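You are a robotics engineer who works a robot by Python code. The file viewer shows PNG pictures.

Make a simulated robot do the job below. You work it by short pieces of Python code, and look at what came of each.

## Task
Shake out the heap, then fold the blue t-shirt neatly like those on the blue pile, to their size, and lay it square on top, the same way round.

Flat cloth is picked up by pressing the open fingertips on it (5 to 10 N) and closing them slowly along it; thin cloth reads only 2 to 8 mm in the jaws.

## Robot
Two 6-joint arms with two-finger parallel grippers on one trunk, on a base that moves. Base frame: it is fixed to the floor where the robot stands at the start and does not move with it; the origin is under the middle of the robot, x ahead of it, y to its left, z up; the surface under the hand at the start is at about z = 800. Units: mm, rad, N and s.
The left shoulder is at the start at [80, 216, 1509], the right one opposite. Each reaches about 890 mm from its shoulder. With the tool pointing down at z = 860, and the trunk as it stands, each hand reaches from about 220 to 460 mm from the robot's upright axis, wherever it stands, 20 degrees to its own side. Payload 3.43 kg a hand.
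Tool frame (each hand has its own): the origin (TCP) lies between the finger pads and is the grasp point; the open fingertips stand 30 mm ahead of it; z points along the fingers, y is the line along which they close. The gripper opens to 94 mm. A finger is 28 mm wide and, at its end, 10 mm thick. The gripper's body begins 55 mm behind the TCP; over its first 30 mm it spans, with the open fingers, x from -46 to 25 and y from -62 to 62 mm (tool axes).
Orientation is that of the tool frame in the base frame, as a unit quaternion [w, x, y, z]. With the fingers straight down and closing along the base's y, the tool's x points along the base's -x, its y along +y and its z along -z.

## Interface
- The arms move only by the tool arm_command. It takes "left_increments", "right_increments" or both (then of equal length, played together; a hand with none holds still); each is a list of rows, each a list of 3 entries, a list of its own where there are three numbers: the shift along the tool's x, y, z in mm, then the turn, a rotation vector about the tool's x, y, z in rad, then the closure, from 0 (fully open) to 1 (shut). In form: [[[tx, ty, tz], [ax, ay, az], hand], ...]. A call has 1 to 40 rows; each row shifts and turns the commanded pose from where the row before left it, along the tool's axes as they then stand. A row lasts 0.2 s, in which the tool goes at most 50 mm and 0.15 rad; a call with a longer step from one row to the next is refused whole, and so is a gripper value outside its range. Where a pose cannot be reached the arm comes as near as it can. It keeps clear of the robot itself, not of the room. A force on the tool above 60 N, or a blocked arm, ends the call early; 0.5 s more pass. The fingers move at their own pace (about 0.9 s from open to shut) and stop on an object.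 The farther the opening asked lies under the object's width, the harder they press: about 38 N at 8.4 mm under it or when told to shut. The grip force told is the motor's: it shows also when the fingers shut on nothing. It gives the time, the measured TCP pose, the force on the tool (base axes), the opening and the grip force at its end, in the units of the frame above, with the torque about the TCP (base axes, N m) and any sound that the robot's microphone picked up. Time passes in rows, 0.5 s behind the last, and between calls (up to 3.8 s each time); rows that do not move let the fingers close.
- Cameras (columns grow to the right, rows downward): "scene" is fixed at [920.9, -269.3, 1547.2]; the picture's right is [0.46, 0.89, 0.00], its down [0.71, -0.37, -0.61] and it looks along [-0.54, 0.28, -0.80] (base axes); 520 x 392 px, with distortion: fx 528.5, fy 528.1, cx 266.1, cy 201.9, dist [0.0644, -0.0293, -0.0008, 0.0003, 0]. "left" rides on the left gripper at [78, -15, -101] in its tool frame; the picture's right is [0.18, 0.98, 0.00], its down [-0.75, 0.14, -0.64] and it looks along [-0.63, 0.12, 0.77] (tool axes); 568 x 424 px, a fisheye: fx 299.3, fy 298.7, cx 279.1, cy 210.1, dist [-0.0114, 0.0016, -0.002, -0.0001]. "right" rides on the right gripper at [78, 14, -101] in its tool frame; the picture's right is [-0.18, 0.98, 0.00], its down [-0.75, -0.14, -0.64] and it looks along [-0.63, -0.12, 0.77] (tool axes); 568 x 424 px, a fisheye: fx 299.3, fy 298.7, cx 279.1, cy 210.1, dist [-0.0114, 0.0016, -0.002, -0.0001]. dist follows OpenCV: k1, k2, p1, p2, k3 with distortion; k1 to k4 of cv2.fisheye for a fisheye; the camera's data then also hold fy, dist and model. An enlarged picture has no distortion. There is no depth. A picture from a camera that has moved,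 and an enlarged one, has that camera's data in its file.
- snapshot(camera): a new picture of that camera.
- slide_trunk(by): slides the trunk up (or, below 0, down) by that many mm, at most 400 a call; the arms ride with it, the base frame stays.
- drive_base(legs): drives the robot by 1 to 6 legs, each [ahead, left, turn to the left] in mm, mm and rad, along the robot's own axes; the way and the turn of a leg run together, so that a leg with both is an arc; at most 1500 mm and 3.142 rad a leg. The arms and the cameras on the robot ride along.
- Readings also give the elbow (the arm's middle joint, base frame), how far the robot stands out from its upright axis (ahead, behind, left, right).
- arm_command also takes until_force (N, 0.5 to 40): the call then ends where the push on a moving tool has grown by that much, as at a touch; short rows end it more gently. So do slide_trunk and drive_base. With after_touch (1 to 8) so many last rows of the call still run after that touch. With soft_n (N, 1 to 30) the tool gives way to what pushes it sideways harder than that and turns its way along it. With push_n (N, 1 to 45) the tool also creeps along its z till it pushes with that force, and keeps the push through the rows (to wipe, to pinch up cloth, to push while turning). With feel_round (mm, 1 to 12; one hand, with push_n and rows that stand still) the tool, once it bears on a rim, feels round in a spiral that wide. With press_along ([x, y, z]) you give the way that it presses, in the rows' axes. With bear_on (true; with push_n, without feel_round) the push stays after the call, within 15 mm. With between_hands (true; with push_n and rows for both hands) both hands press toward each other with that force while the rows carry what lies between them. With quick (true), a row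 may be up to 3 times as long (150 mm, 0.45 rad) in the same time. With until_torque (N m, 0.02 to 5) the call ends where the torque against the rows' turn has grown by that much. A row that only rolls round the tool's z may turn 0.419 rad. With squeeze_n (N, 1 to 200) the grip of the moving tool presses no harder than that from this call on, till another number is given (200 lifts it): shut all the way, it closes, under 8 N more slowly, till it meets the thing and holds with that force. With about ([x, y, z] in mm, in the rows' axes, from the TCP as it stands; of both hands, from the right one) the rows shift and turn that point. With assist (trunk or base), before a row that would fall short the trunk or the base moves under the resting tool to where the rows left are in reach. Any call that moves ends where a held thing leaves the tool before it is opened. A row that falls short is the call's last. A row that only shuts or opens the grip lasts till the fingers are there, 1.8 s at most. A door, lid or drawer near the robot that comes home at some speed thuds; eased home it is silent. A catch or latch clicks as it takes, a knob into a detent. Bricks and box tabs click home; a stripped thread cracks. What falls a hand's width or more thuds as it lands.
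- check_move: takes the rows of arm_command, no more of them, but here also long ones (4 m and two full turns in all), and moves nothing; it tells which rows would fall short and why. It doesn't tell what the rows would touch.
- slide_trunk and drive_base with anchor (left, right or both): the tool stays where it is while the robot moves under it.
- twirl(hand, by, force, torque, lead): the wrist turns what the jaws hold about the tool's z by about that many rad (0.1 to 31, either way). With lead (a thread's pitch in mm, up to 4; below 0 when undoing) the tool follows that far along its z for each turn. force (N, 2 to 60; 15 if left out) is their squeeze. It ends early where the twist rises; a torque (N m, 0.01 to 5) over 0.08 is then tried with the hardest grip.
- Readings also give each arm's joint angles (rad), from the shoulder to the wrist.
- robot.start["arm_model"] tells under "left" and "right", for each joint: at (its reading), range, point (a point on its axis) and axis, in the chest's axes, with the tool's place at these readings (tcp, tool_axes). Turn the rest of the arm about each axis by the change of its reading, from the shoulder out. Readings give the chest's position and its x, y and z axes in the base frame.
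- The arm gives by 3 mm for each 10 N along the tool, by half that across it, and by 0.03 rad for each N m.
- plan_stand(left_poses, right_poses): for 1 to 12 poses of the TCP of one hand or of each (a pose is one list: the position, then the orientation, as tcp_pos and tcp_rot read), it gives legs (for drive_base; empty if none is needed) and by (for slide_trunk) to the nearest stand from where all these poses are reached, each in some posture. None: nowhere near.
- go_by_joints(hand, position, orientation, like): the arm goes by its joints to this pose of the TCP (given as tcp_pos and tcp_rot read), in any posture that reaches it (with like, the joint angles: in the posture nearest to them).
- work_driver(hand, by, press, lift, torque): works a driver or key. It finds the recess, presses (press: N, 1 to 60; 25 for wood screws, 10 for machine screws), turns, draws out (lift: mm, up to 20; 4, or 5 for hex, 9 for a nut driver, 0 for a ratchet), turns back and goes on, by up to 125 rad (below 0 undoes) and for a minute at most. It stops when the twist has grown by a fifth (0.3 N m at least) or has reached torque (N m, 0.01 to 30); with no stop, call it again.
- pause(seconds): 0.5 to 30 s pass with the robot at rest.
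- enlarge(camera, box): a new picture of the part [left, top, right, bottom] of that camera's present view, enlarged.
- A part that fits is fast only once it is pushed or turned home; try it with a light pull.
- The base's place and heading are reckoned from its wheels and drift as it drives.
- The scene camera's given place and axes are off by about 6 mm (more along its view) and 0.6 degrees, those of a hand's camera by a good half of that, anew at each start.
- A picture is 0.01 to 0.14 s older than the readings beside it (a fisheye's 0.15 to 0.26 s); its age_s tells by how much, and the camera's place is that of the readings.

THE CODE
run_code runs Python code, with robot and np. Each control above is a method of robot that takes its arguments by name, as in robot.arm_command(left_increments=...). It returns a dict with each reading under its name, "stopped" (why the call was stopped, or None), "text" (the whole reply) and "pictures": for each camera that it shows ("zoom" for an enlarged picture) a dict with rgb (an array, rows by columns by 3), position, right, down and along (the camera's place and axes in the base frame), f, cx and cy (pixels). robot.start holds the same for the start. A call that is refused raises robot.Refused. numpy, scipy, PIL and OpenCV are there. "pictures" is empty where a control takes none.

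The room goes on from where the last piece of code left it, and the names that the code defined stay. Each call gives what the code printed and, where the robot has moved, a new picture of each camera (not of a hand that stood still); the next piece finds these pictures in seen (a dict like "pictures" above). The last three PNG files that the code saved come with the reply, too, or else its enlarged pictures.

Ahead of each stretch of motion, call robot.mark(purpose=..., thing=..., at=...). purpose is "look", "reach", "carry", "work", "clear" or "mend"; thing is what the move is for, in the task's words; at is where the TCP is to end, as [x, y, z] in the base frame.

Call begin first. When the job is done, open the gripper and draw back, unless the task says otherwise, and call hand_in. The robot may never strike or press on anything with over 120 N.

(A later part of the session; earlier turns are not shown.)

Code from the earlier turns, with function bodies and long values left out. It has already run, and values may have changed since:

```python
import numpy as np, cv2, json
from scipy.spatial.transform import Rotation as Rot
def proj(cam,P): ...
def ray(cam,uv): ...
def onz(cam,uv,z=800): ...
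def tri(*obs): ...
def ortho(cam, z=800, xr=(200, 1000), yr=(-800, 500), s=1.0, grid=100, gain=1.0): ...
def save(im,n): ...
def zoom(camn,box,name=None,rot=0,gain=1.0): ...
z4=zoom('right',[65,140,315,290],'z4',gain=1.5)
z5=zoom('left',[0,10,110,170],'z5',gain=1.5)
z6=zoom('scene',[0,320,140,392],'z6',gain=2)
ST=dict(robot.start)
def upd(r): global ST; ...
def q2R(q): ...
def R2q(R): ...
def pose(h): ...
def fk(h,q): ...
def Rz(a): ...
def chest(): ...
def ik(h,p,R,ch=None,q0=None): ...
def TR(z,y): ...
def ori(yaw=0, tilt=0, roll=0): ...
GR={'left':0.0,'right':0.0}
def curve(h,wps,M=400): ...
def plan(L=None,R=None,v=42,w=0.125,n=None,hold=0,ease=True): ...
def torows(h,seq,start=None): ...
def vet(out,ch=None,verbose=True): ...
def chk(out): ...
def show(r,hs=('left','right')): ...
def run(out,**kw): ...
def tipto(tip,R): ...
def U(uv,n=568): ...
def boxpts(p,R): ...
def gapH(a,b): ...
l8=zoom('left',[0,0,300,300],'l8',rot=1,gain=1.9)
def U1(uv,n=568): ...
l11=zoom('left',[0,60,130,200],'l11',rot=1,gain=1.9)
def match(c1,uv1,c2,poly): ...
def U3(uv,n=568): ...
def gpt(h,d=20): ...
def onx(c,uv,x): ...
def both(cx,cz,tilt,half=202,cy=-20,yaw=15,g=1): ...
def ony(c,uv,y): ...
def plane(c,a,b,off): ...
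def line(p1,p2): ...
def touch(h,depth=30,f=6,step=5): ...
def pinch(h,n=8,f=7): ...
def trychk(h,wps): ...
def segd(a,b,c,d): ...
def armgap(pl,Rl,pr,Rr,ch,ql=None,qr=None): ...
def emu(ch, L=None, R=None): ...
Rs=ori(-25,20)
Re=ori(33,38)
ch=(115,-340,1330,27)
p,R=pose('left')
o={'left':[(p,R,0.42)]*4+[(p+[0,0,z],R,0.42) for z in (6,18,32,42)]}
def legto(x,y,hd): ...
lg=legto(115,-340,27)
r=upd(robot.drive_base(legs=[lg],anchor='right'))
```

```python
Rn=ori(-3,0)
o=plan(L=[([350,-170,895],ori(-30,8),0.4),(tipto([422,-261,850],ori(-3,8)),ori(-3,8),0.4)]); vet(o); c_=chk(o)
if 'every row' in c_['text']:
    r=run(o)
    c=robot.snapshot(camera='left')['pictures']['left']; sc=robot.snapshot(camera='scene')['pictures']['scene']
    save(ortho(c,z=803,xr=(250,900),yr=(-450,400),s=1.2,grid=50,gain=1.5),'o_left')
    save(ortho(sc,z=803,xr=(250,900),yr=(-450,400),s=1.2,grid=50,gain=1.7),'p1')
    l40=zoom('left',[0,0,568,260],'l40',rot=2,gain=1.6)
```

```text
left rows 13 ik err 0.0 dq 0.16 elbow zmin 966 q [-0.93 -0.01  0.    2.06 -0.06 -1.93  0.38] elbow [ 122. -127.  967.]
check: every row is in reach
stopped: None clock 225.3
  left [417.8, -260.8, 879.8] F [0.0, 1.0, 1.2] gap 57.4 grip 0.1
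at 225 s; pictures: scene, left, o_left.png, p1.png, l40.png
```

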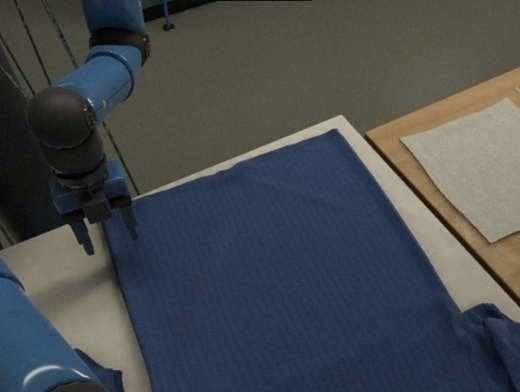

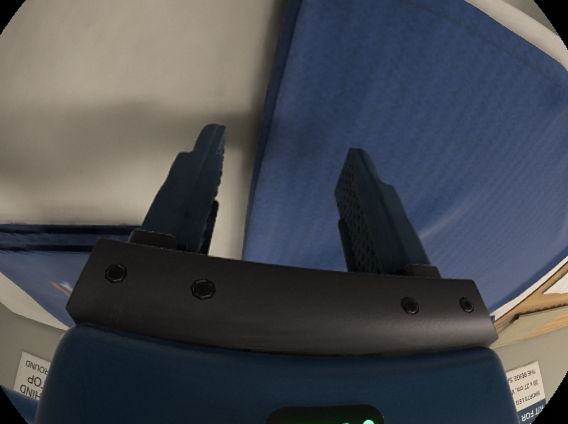

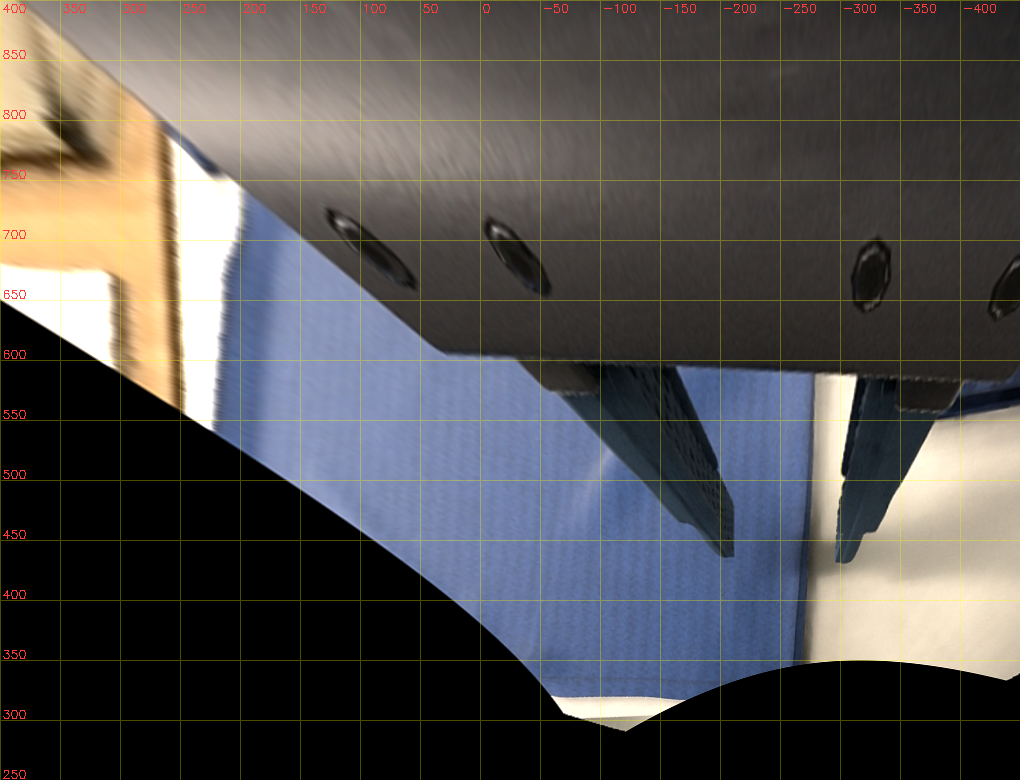

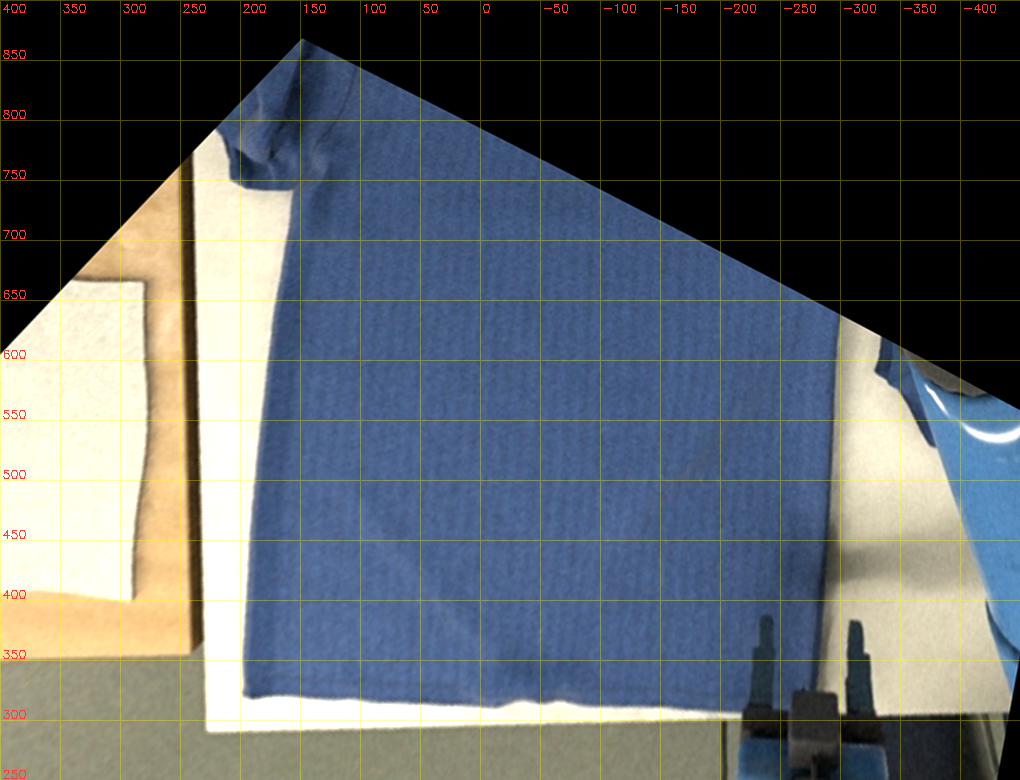

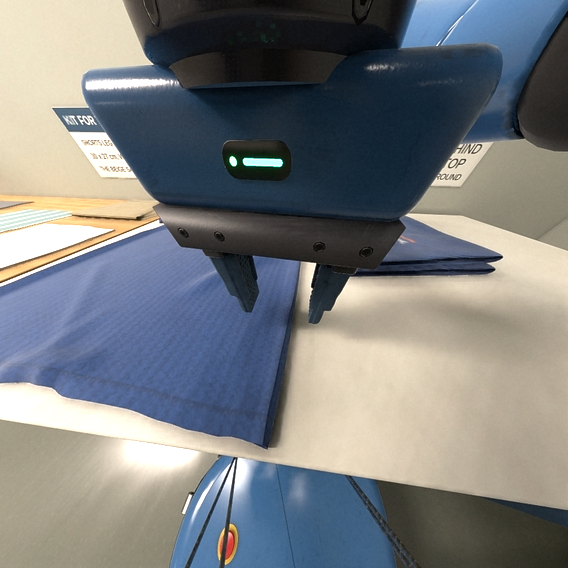

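```python
print('near neck',tri((z5,(182,325)),(z4,(471,248)),(z6,(415,259)),(l11,U1((492,503)))))
print('near sh',tri((z4,(378,207)),(z6,(237,180)),(l11,U1((563,492)))))
print('far bottom',tri((z5,(78,529)),(l11,U1((470,121)))), 'l8',tri((z5,(78,529)),(l8,U1((443,272)))))
print('near bottom',tri((z4,(43,333)),(l8,U1((505,312)))))
for z in (820,826,832):
    P={k:onz(c,uv,z)[:2] for k,c,uv in [('nn',z5,(182,325)),('fn',z5,(293,478)),('fs',z5,(289,528)),('fb',z5,(78,529)),('ns',z4,(378,207)),('nb',z4,(43,333))]}
    print(z,{k:np.round(v).tolist() for k,v in P.items()},'w top',np.linalg.norm(P['fs']-P['ns']).round(),'w bot',np.linalg.norm(P['fb']-P['nb']).round(),'len',np.linalg.norm((P['nn']+P['fn'])/2-(P['nb']+P['fb'])/2).round())
save(ortho(l8,z=826,xr=(450,950),yr=(-800,-200),s=1.5,grid=50,gain=1.4),'p1')
save(ortho(l11,z=826,xr=(450,950),yr=(-800,-200),s=1.5,grid=50,gain=1.4),'p2')
l41=zoom('left',[0,215,130,330],'l41',rot=2,gain=2.2)
```

```text
near neck (array([ 589.83425612, -333.48239391,  824.81149472]), [2.3563497536518523, 2.664051508532586, 3.774964344666952, 4.8488618500824785])
near sh (array([ 536.80144062, -382.19092066,  834.39332177]), [3.17902939096138, 3.1684618779799387, 4.447189699762031])
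far bottom (array([ 850.68720484, -609.68219887,  854.70186459]), [2.4366927032587697, 2.4366927032588337]) l8 (array([ 843.0600754 , -592.08491167,  864.18372914]), [2.473430300106243, 2.4734303001063602])
near bottom (array([ 588.7642862 , -655.90585084,  855.27185109]), [1.102572829771938, 1.1025728297718167])
820 {'nn': [591.0, -342.0], 'fn': [736.0, -306.0], 'fs': [818.0, -350.0], 'fb': [881.0, -673.0], 'ns': [549.0, -388.0], 'nb': [617.0, -702.0]} w top 272.0 w bot 265.0 len 373.0
826 {'nn': [590.0, -336.0], 'fn': [734.0, -300.0], 'fs': [814.0, -344.0], 'fb': [876.0, -662.0], 'ns': [545.0, -385.0], 'nb': [612.0, -694.0]} w top 272.0 w bot 266.0 len 369.0
832 {'nn': [589.0, -329.0], 'fn': [731.0, -294.0], 'fs': [810.0, -337.0], 'fb': [871.0, -651.0], 'ns': [542.0, -383.0], 'nb': [607.0, -686.0]} w top 272.0 w bot 266.0 len 365.0
at 225 s; pictures: p1.png, p2.png, l41.png
```

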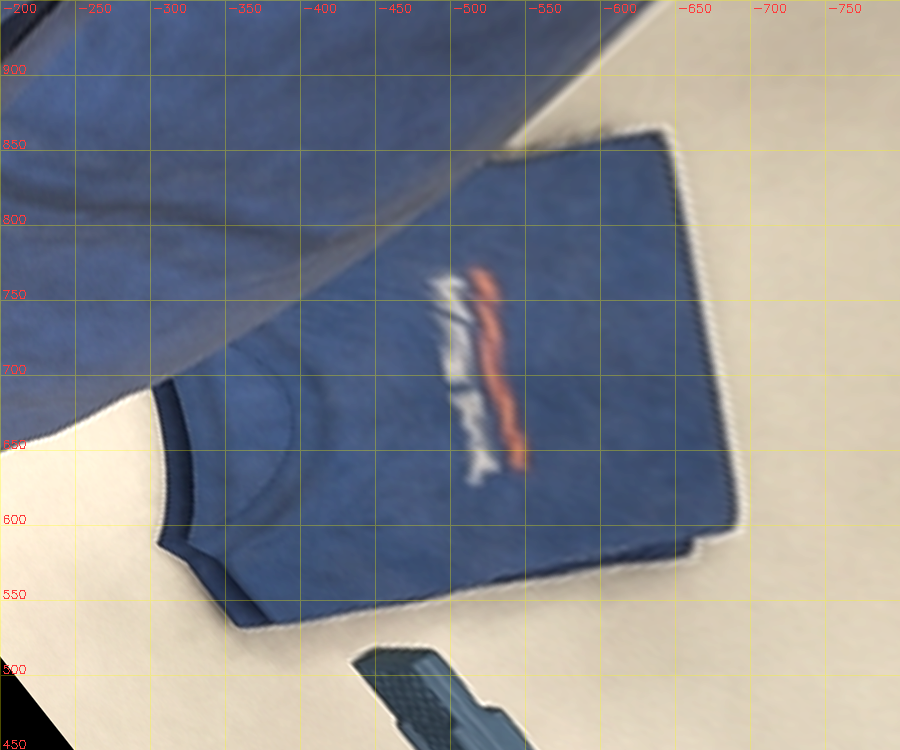

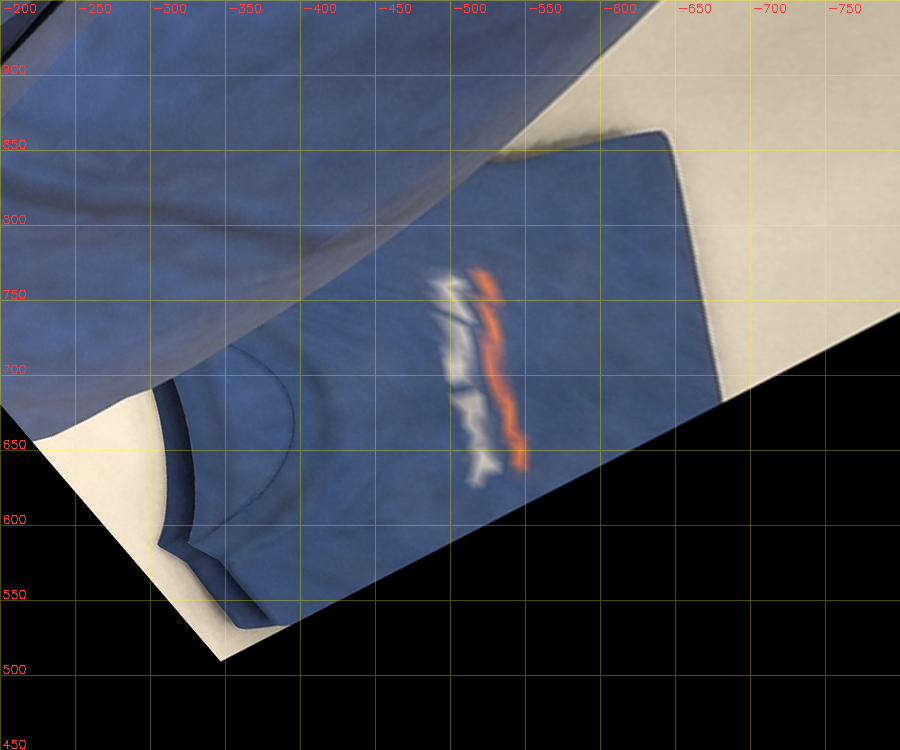

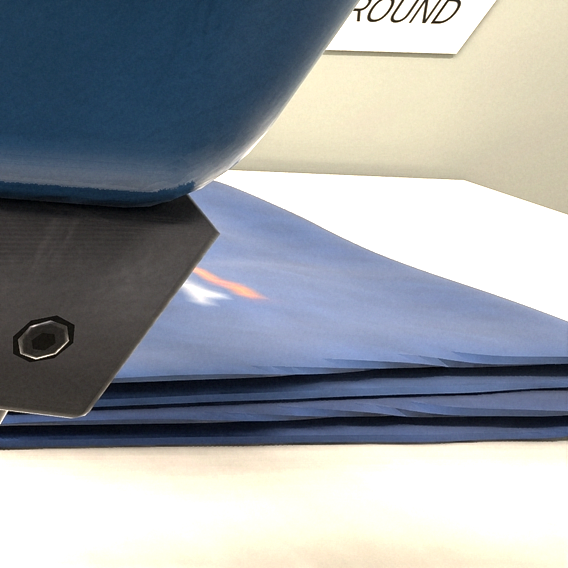

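```python
def pinch_side(h,toward,n=8,f=6,share=0.9):
    # close while the hand shifts, so that the finger on the side 'toward' stays where it is
    p,R=pose(h); half=ST[h+'_finger_gap']/2-3
    d=R[:,1]*np.sign(R[:,1]@np.array(toward,float))
    gs=list(np.linspace(GR[h],1,n+1)[1:]); seq=[]
    for i,g in enumerate(gs+[1,1,1]):
        seq.append((p+d*half*share*min(1,(i+1)/n),R,g))
    return run({h:seq},push_n=f)
o=plan(L=[([424,-264,843],Rn,0.4)],v=18); vet(o); r=run(o)
r=touch('left',20,step=4); r=pinch_side('left',[0,1,0])
l42=zoom('left',[130,0,430,270],'l42',rot=2,gain=2.0)
```

```text
left rows 5 ik err 0.0 dq 0.07 elbow zmin 968 q [-0.9   0.06  0.    1.88  0.   -1.93  0.38] elbow [ 142. -135.  970.]
stopped: None clock 226.5
  left [423.4, -263.1, 843.0] F [1.4, -0.3, 0.3] gap 57.4 grip 0.1
stopped: stopped in row 5 (left hand): the force on the tool changed by as much as was asked; the commanded pose now lies on the row's line, as far along as the tool got clock 228.0
  left [423.9, -263.8, 832.9] F [1.9, 0.7, 3.7] gap 57.4 grip 0.0
stopped: None clock 230.3
  left [424.9, -241.3, 832.5] F [1.1, -2.3, 6.3] gap 7.8 grip 4.3
at 230 s; pictures: scene, left, l42.png
```

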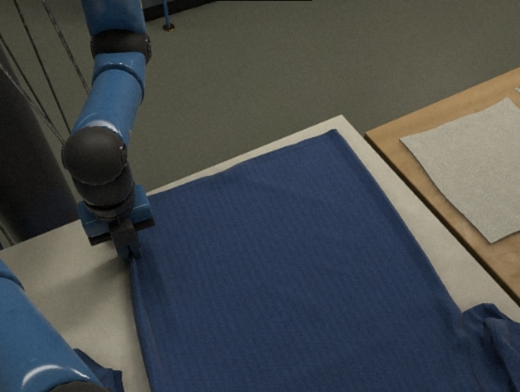

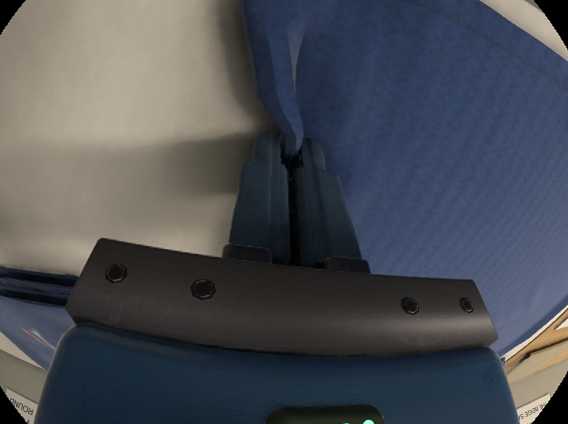

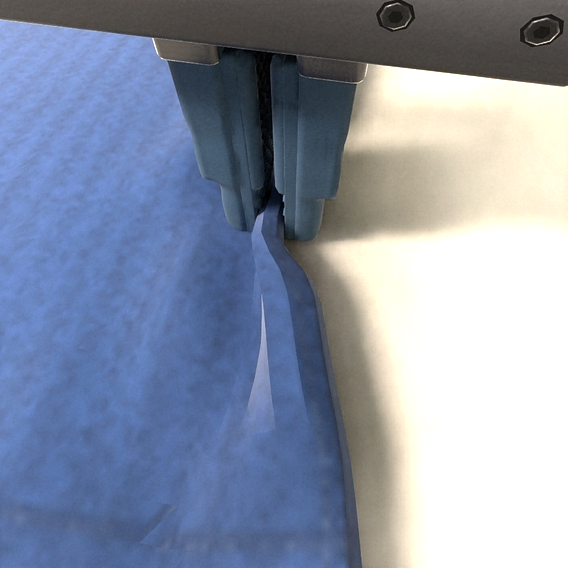

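```python
def Rx(a): return Rot.from_euler('x',a,degrees=True).as_matrix()
def tipnow(h):
    p,R=pose(h); return p+30*R[:,2]
tl,tr=tipnow('left'),tipnow('right'); print(tl,tr)
Lw=[];Rw=[]
for s in np.linspace(0,1,9)[1:]:
    ph=np.pi*s; RL_=Rx(-22*s)@ori(-3,7*np.sin(ph))
    Lw.append((tipto([425+4*s,-174.5-66.5*np.cos(ph),803+46*np.sin(ph)+16*s],RL_),RL_,1))
    ph=np.radians(25+(180-25)*s); RR_=ori(-22+52*s,20+18*s)
    Rw.append((tipto([tr[0]+(823-tr[0])*s,-188-190*np.cos(ph),805+150*np.sin(ph)+20*s],RR_),RR_,1))
o=plan(L=Lw,R=Rw,v=26); vet(o); c_=chk(o)
if 'every row' in c_['text']:
    robot.mark(purpose='work',thing='blue t-shirt (fold the right side in)',at=Rw[-1][0].tolist())
    r=run(o)
    save(ortho(robot.snapshot(camera='scene')['pictures']['scene'],z=808,xr=(250,900),yr=(-450,400),s=1.2,grid=50,gain=1.9),'p1')
    r43=zoom('right',[0,0,330,300],'r43',rot=2,gain=2.0)
    l43=zoom('left',[0,0,568,260],'l43',rot=2,gain=1.8)
```

```text
[ 425.07289028 -241.54500782  802.5014987 ] [ 836.21118976 -364.80716069  874.93742627]
left rows 23 ik err 0.0 dq 0.04 elbow zmin 966 q [-0.2   0.01  0.    1.9   0.4  -1.98 -0.17] elbow [ 128. -102.  968.]
right rows 23 ik err 0.0 dq 0.11 elbow zmin 1021 q [-0.33  0.83  0.    0.54 -0.25 -0.74  0.41] elbow [ 487. -288. 1112.]
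check: every row is in reach
stopped: None clock 235.5
  left [429.2, -96.3, 845.1] F [0.0, -0.5, 0.5] gap 3.4 grip 32.5
  right [807.9, -7.1, 848.4] F [0.0, 1.1, 1.5] gap 3.4 grip 27.3
at 235 s; pictures: scene, right, left, p1.png, r43.png, l43.png
```

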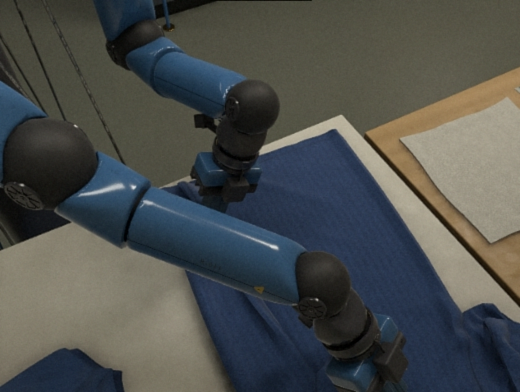

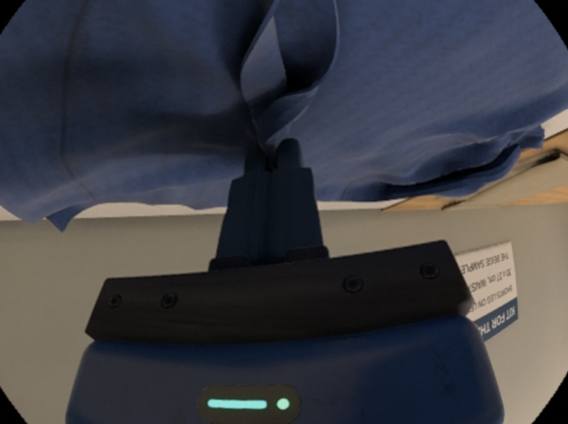

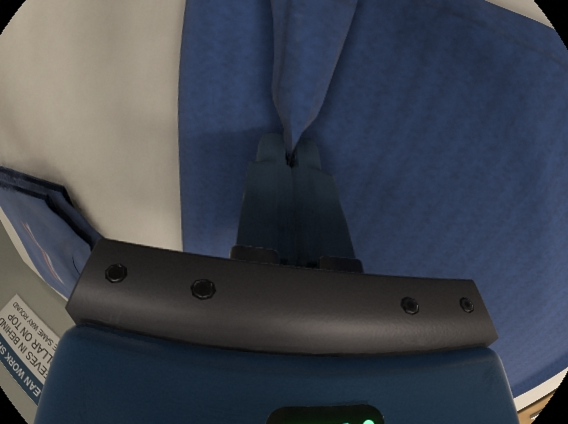

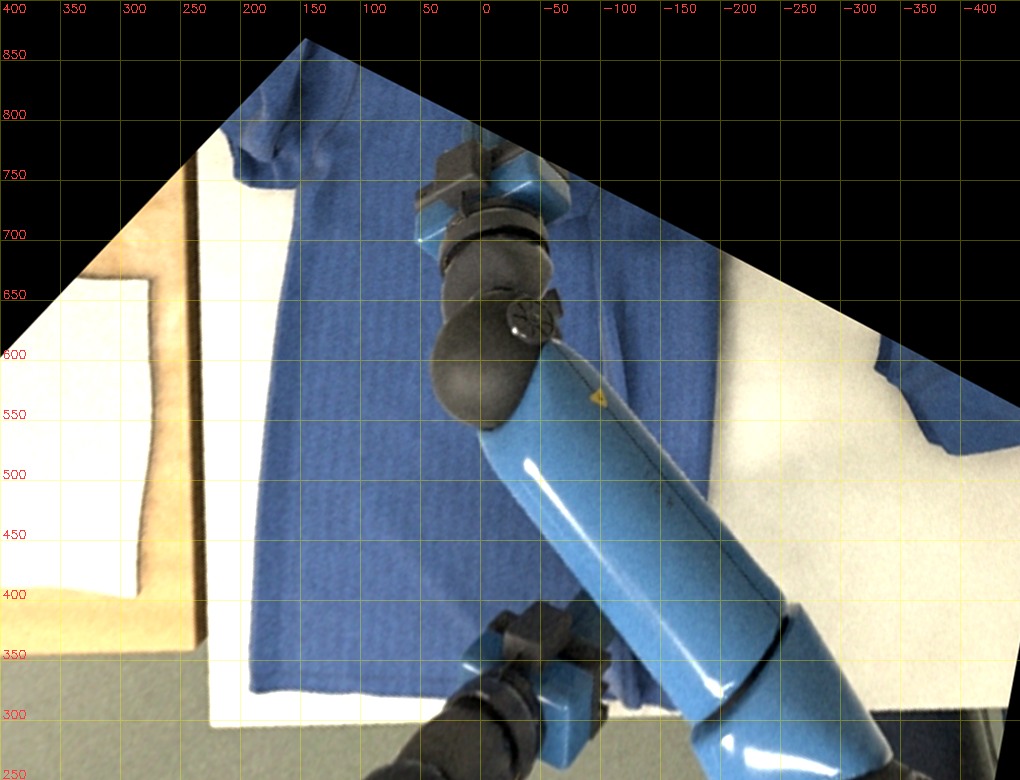

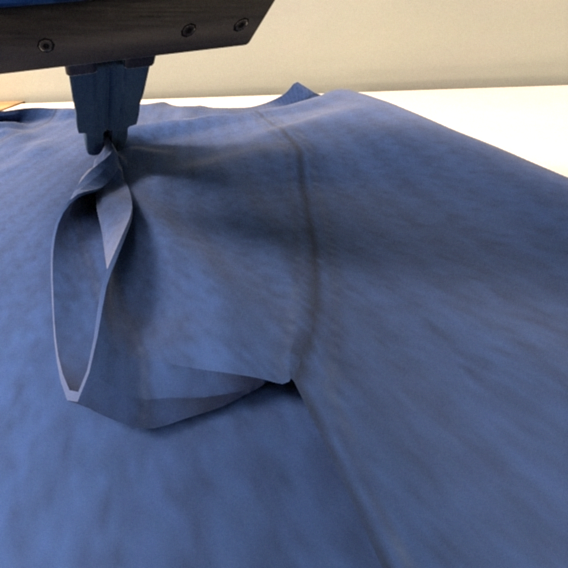

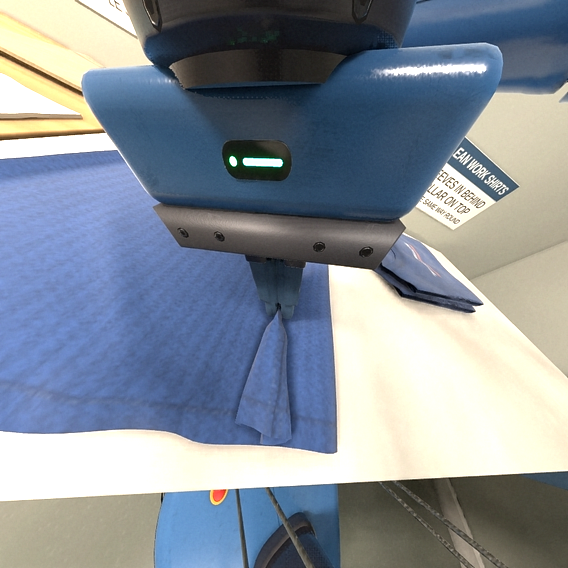

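```python
for uv in [(336,452),(333,350),(329,270)]: print('near',[np.round(onz(l43,U(uv),z)[:2]) for z in (806,812)])
for uv in [(355,92),(420,112),(500,145),(566,174),(298,84),(258,112),(295,375),(72,400)]: print('far',uv,[np.round(onz(r43,U(uv),z)[:2]) for z in (808,815,822)])
```

```text
near [array([ 321., -173.]), array([ 323., -168.])]
near [array([ 397., -179.]), array([ 395., -174.])]
near [array([ 535., -188.]), array([ 527., -182.])]
far (355, 92) [array([1007., -222.]), array([ 976., -206.]), array([ 946., -190.])]
far (420, 112) [array([ 931., -220.]), array([ 908., -204.]), array([ 885., -189.])]
far (500, 145) [array([ 870., -210.]), array([ 853., -195.]), array([ 835., -180.])]
far (566, 174) [array([ 840., -203.]), array([ 826., -189.]), array([ 811., -175.])]
far (298, 84) [array([1066., -194.]), array([1029., -181.]), array([ 993., -167.])]
far (258, 112) [array([ 933., -116.]), array([ 909., -111.]), array([ 886., -105.])]
far (295, 375) [array([736., -76.]), array([732., -74.]), array([728., -72.])]
far (72, 400) [array([718., -31.]), array([715., -34.]), array([713., -36.])]
at 235 s; pictures: none, as the robot has not moved
```

```python
pl,Rl_=pose('left'); pr,Rr=pose('right')
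def rel(p,R,shift,brush,g=0.55,up=50):
    p=p+np.array(shift,float); b=np.array(brush,float)
    return [(p-np.array(shift)*0.6,R,1),(p-np.array(shift)*0.15,R,1),(p,R,1),(p,R,g),(p+b*0.1,R,g),(p+b*0.3,R,g),(p+b*0.65+[0,0,up*0.12],R,g),(p+b*0.9+[0,0,up*0.42],R,g),(p+b+[0,0,up*0.8],R,g),(p+b+[0,0,up],R,g)]
o={'left':rel(pl,Rl_,[0,12,0],[0,28,0],0.58),'right':rel(pr,Rr,[-2,9,-2],[-8,14,0],0.55)}; vet(o); c_=chk(o)
if 'every row' in c_['text']:
    r=run(o)
    save(ortho(robot.snapshot(camera='scene')['pictures']['scene'],z=808,xr=(250,900),yr=(-450,400),s=1.2,grid=50,gain=1.9),'p1')
    r44=zoom('right',[0,0,568,260],'r44',rot=2,gain=2.0)
    l44=zoom('left',[0,0,568,260],'l44',rot=2,gain=1.8)
```

```text
left rows 10 ik err 27.2 dq 0.05 elbow zmin 968 q [-0.1   0.01  0.    2.01  0.42 -2.01 -0.22] elbow [128. -97. 968.]
right rows 10 ik err 0.0 dq 0.13 elbow zmin 1108 q [-0.37  0.81  0.    0.71 -0.25 -0.91  0.41] elbow [ 477. -282. 1108.]
check: left hand would fall short: row 8, 9, 10 (row 8: joint 5 at its end (1 is at the shoulder); short by 18.0 mm and 0.0 rad; the last pose is in reach with the trunk moved by 50.0 mm; with assist the robot looks for a place from which the rows are in reach)
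at 235 s; pictures: scene
```

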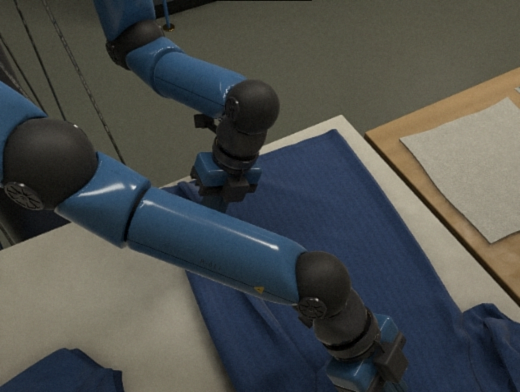

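```python
def Ry(a): return Rot.from_euler('y',a,degrees=True).as_matrix()
def tilted(seq,ts):
    out=[]
    for (p,R,g),t in zip(seq,ts):
        Q=Ry(-t)@R; out.append((p+30*R[:,2]-30*Q[:,2],Q,g))
    return out
o['left']=tilted(o['left'],[0,0,0,0,0,1,4,10,15,18]); vet(o); c_=chk(o)
if 'every row' in c_['text']:
    r=run(o)
    save(ortho(robot.snapshot(camera='scene')['pictures']['scene'],z=808,xr=(250,900),yr=(-450,400),s=1.2,grid=50,gain=1.9),'p1')
    r44=zoom('right',[0,0,568,260],'r44',rot=2,gain=2.0)
    l44=zoom('left',[0,0,568,260],'l44',rot=2,gain=1.8)
```

```text
left rows 10 ik err 0.0 dq 0.08 elbow zmin 966 q [-0.02 -0.1   0.    2.13  0.5  -1.89 -0.37] elbow [  92. -111.  966.]
right rows 10 ik err 0.0 dq 0.13 elbow zmin 1108 q [-0.37  0.81  0.    0.71 -0.25 -0.91  0.41] elbow [ 477. -282. 1108.]
check: every row is in reach
stopped: None clock 238.5
  left [420.3, -56.3, 893.9] F [0.9, 0.2, -0.9] gap 39.4 grip 0.0
  right [797.5, 16.0, 895.8] F [0.6, 1.3, -0.8] gap 42.5 grip 0.1
at 239 s; pictures: scene, right, left, p1.png, r44.png, l44.png
```

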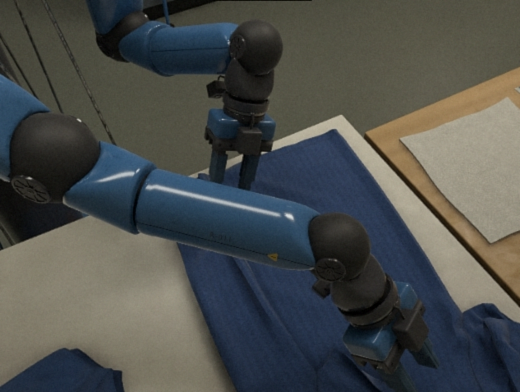

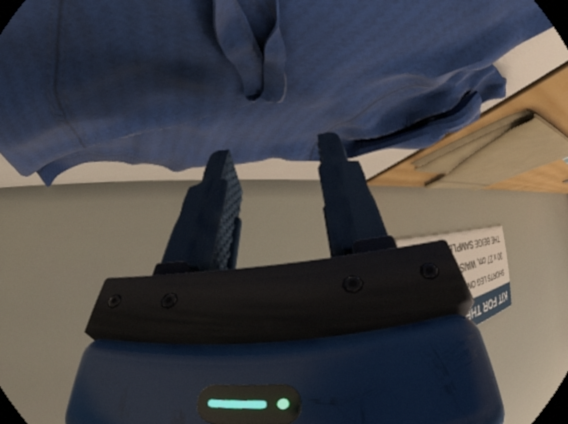

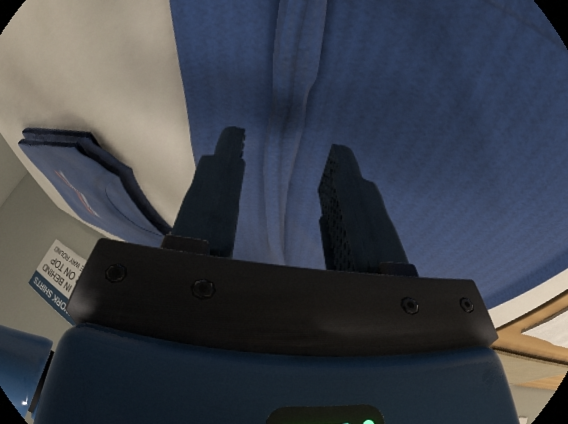

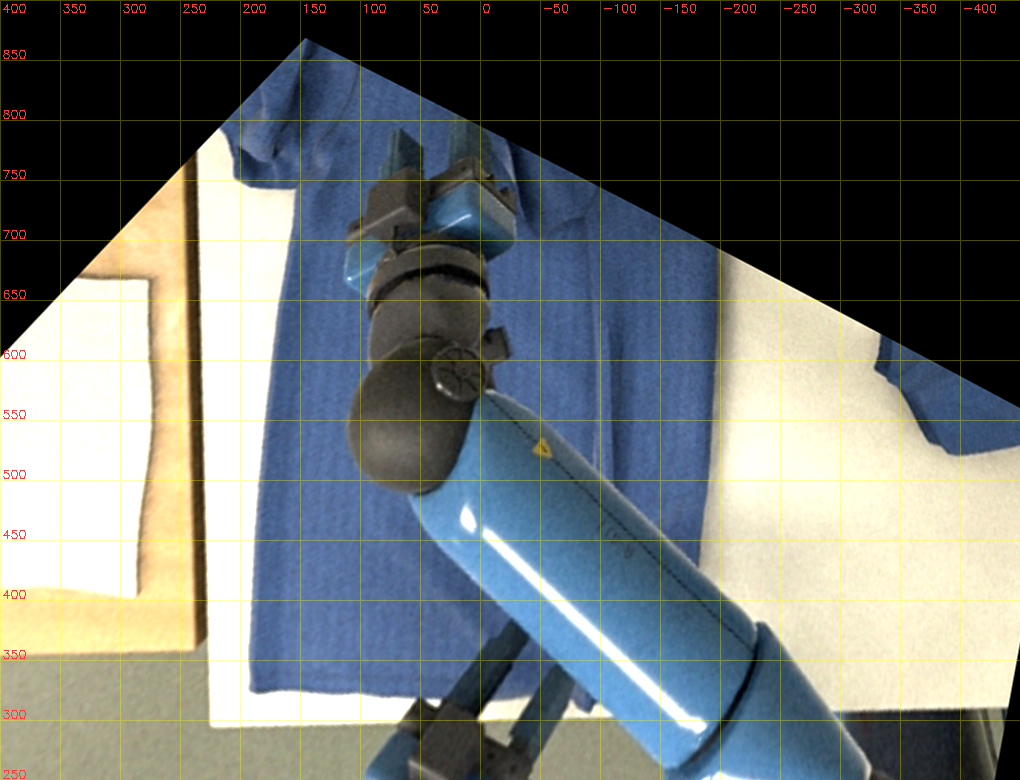

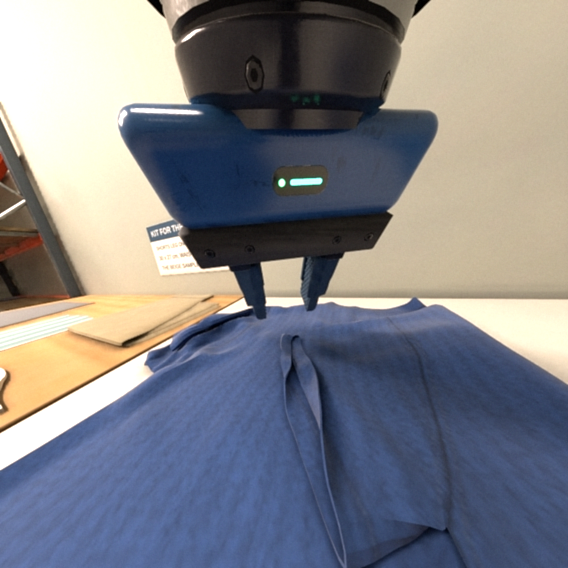

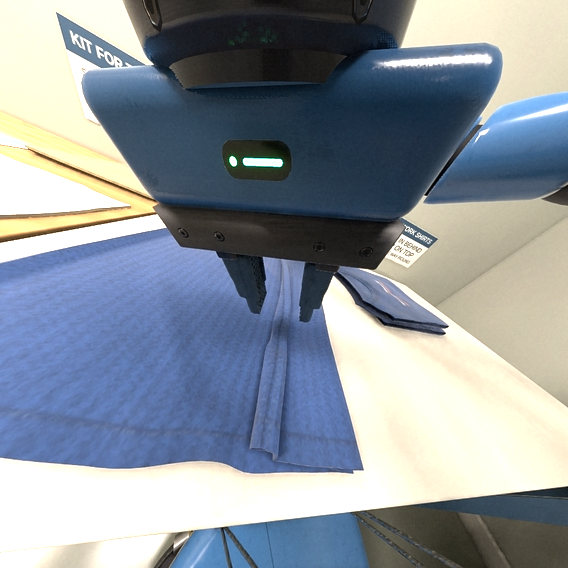

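```python
r45=zoom('right',[340,20,540,170],'r45',rot=2,gain=2.4)
s4=zoom('scene',[430,280,520,392],'s4',gain=2.6)
Rs=ori(40,35); Re=ori(-10,20)
for ch in [(115,-150,1330,27),(115,-150,1330,32),(115,-130,1330,32),(115,-130,1300,35),(115,-170,1300,35)]:
    print(ch,armgap([435,190,833],ori(-3,0),tipto([810,215,803],Rs),Rs,ch,[0,0,0,2,0,-1.9,0]),armgap([430,35,845],Rx(22)@ori(-3,0),tipto([810,-120,828],Re),Re,ch,[0,0,0,2,0,-1.9,0]))
```

```text
(115, -150, 1330, 27) (0.0, 7.8, 240, np.float64(0.22), np.float64(-1.9)) (0.0, 0.0, 183, np.float64(1.42), np.float64(-2.0))
(115, -150, 1330, 32) (0.0, 0.0, 238, np.float64(0.54), np.float64(-1.89)) (0.0, 0.0, 179, np.float64(1.5), np.float64(-1.98))
(115, -130, 1330, 32) (0.0, 0.0, 234, np.float64(0.72), np.float64(-1.89)) (0.0, 0.0, 169, np.float64(1.53), np.float64(-1.99))
(115, -130, 1300, 35) (0.0, 0.0, 234, np.float64(0.96), np.float64(-1.98)) (11.3, 0.0, 175, np.float64(1.64), np.float64(-2.01))
(115, -170, 1300, 35) (0.0, 0.0, 240, np.float64(0.72), np.float64(-1.97)) (5.5, 0.0, 191, np.float64(1.58), np.float64(-2.01))
at 239 s; pictures: r45.png, s4.png
```

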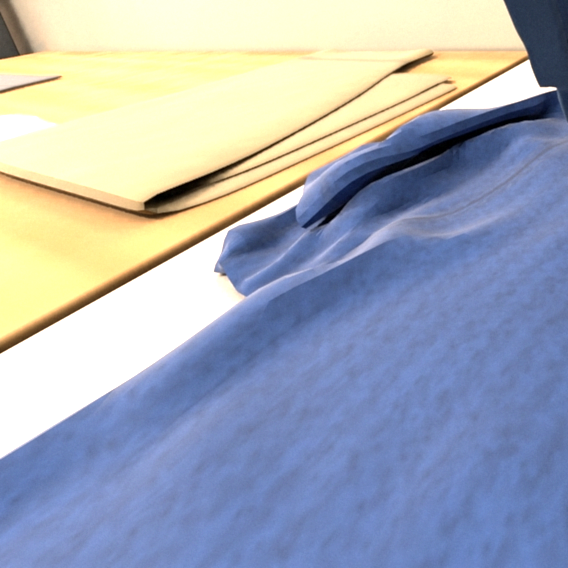

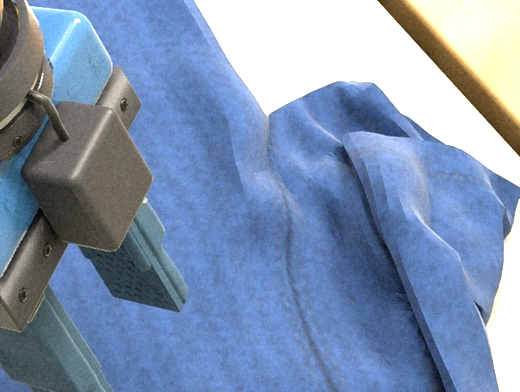

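```python
robot.mark(purpose='reach',thing='blue t-shirt (left side edge and left sleeve)',at=[800,200,840])
lg=legto(115,-165,32); print(lg)
r=upd(robot.drive_base(legs=[lg])); show(r); print(chest())
r46=zoom('right',[130,0,430,230],'r46',rot=2,gain=2.2)
save(ortho(robot.snapshot(camera='scene')['pictures']['scene'],z=805,xr=(250,900),yr=(-450,400),s=1.2,grid=50,gain=1.9),'p1')
```

```text
[84.86911811294445, 153.11708767970677, 0.091056338821548]
stopped: None clock 240.5
  left [390.6, 151.7, 893.2] F [0.8, -1.3, -0.1] gap 39.4 grip 0.0
  right [759.4, 258.7, 895.1] F [-0.3, 0.0, 0.1] gap 42.5 grip 0.0
(114.1, -158.5, 1329.6, np.float64(32.12623970055644))
at 240 s; pictures: scene, right, left, r46.png, p1.png
```

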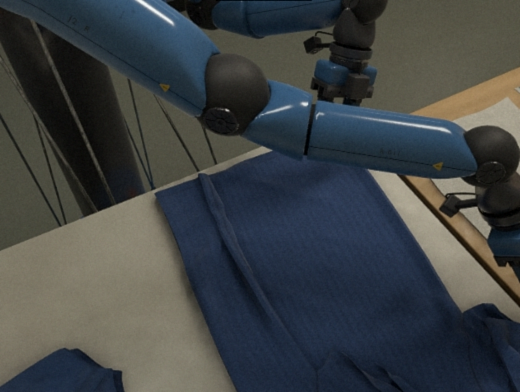

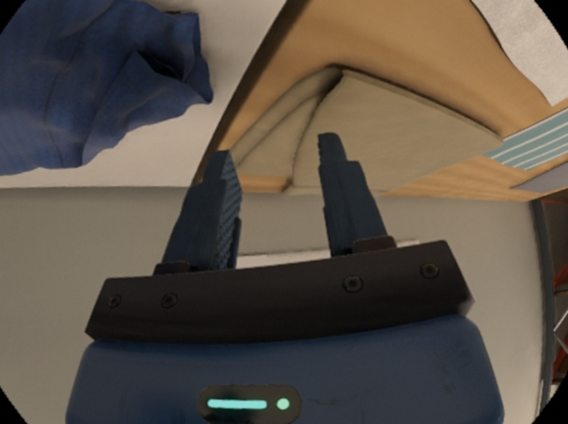

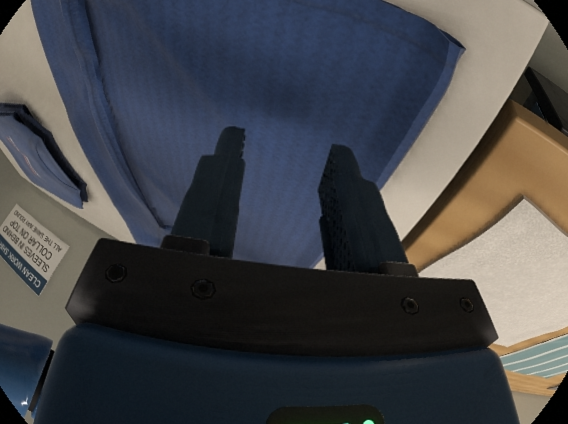

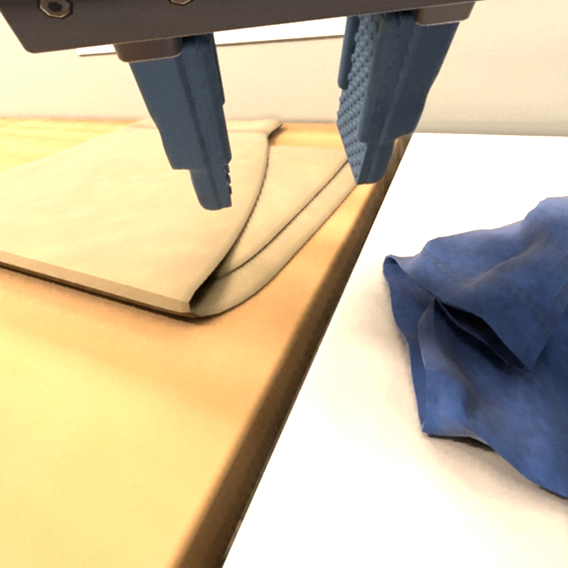

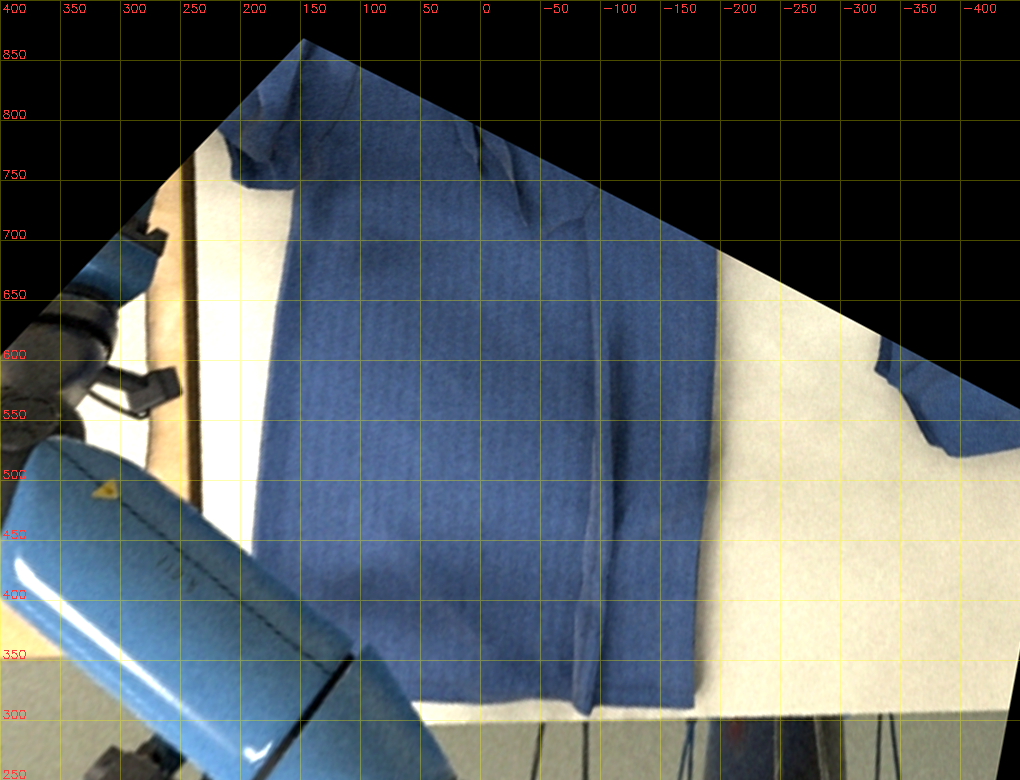

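```python
r47=zoom('right',[70,0,225,170],'r47',rot=2,gain=2.4)
s5=zoom('scene',[450,292,520,370],'s5',gain=2.8)
cr=robot.snapshot(camera='right')['pictures']['right']; cl=robot.snapshot(camera='left')['pictures']['left']
a=ortho(cr,z=806,xr=(700,1050),yr=(0,330),s=1.7,grid=50,gain=2.0); b=ortho(cl,z=804,xr=(280,630),yr=(-60,270),s=1.7,grid=50,gain=2.0)
save(np.hstack([a,b]),'p2')
```

```text
at 240 s; pictures: r47.png, s5.png, p2.png
```

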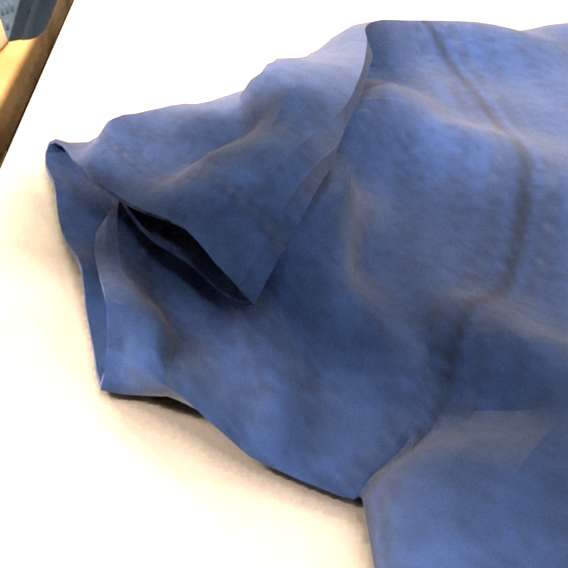

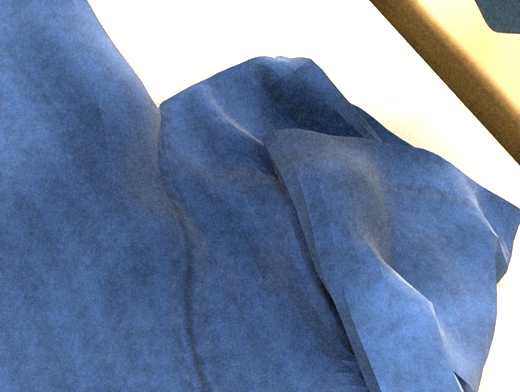

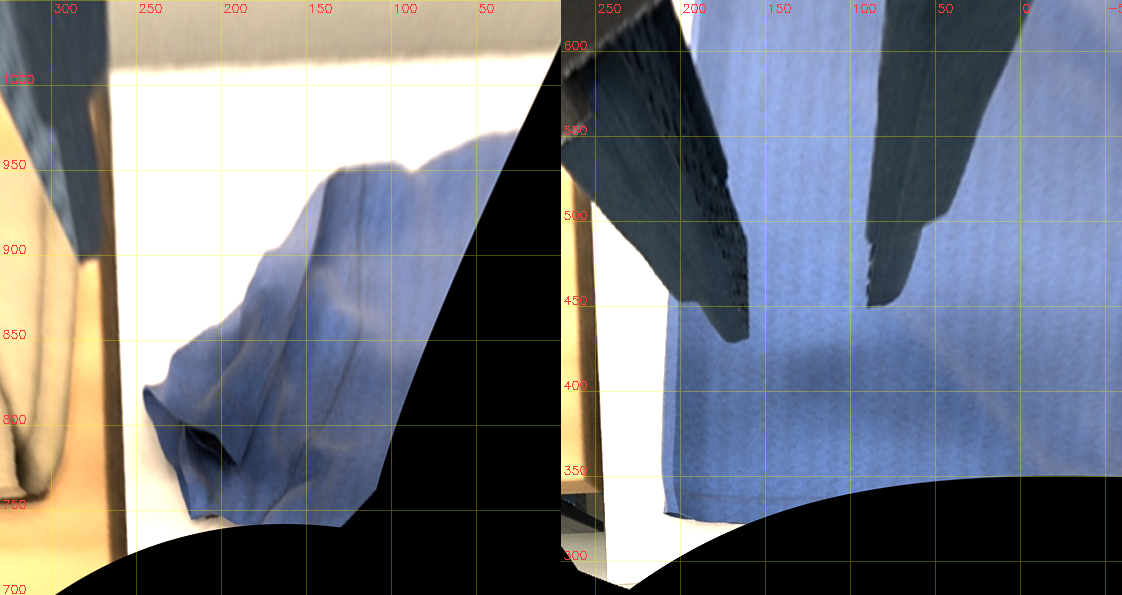

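```python
for t in (34,38,42):
    Rc=ori(47,t); print(t,[ (np.round(ik('right',tipto([817,229,809],Rc),Rc,(114,-158.5,cz,32.1))[0][3],2),round(ik('right',tipto([817,229,809],Rc),Rc,(114,-158.5,cz,32.1))[1],1)) for cz in (1330,1305,1280)])
for t in (0,5,10):
    Rn=ori(-3,t); print(t,[(round(ik('left',tipto([432,204,803],Rn),Rn,(114,-158.5,cz,32.1))[1],1),round(ik('left',tipto([425,35,820],Rx(22)@ori(-3,t+6)),Rx(22)@ori(-3,t+6),(114,-158.5,cz,32.1))[1],1)) for cz in (1330,1305,1280)])
```

```text
34 [(np.float64(0.22), 7.4), (np.float64(0.41), 0.0), (np.float64(0.62), 0.0)]
38 [(np.float64(0.22), 1.1), (np.float64(0.57), 0.0), (np.float64(0.73), 0.0)]
42 [(np.float64(0.45), 0.0), (np.float64(0.66), 0.0), (np.float64(0.8), 0.0)]
0 [(0.0, 0.0), (0.0, 0.0), (6.3, 6.8)]
5 [(0.0, 0.0), (0.0, 0.0), (0.0, 0.0)]
10 [(0.0, 0.0), (0.0, 0.0), (0.0, 0.0)]
at 240 s; pictures: none, as the robot has not moved
```

```python
Rc=ori(47,35); Rn=ori(-3,5)
o=plan(L=[(tipto([432,204,855],Rn),Rn,0.49)],R=[(tipto([816,228,866],Rc),Rc,0.47)],v=30); vet(o); c_=chk(o)
if 'every row' in c_['text']:
    r=run(o); r=upd(robot.slide_trunk(by=-30)); show(r); print(chest())
    r48=zoom('right',[150,20,410,270],'r48',rot=2,gain=2.2)
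    l48=zoom('left',[150,20,410,270],'l48',rot=2,gain=2.0)
```

```text
left rows 6 ik err 0.0 dq 0.13 elbow zmin 966 q [-0.18  0.1   0.    1.96  0.04 -1.98 -0.42] elbow [135.  94. 973.]
right rows 6 ik err 0.0 dq 0.12 elbow zmin 1105 q [-0.22  0.82  0.    0.71  0.03 -0.92 -0.04] elbow [ 501.  -94. 1109.]
check: every row is in reach
stopped: None clock 242.9
  left [429.5, 202.4, 885.4] F [-0.8, -0.4, -0.1] gap 47.4 grip 0.1
  right [804.1, 213.9, 890.6] F [-1.2, 1.7, 0.3] gap 48.4 grip 0.1
stopped: None clock 243.9
  left [429.1, 201.5, 856.3] F [0.7, 0.9, 0.6] gap 47.4 grip 0.1
  right [804.2, 214.1, 862.2] F [-0.8, 0.6, 0.4] gap 48.4 grip 0.0
(113.8, -161.6, 1299.9, np.float64(32.100736396393714))
at 244 s; pictures: scene, right, left, r48.png, l48.png
```

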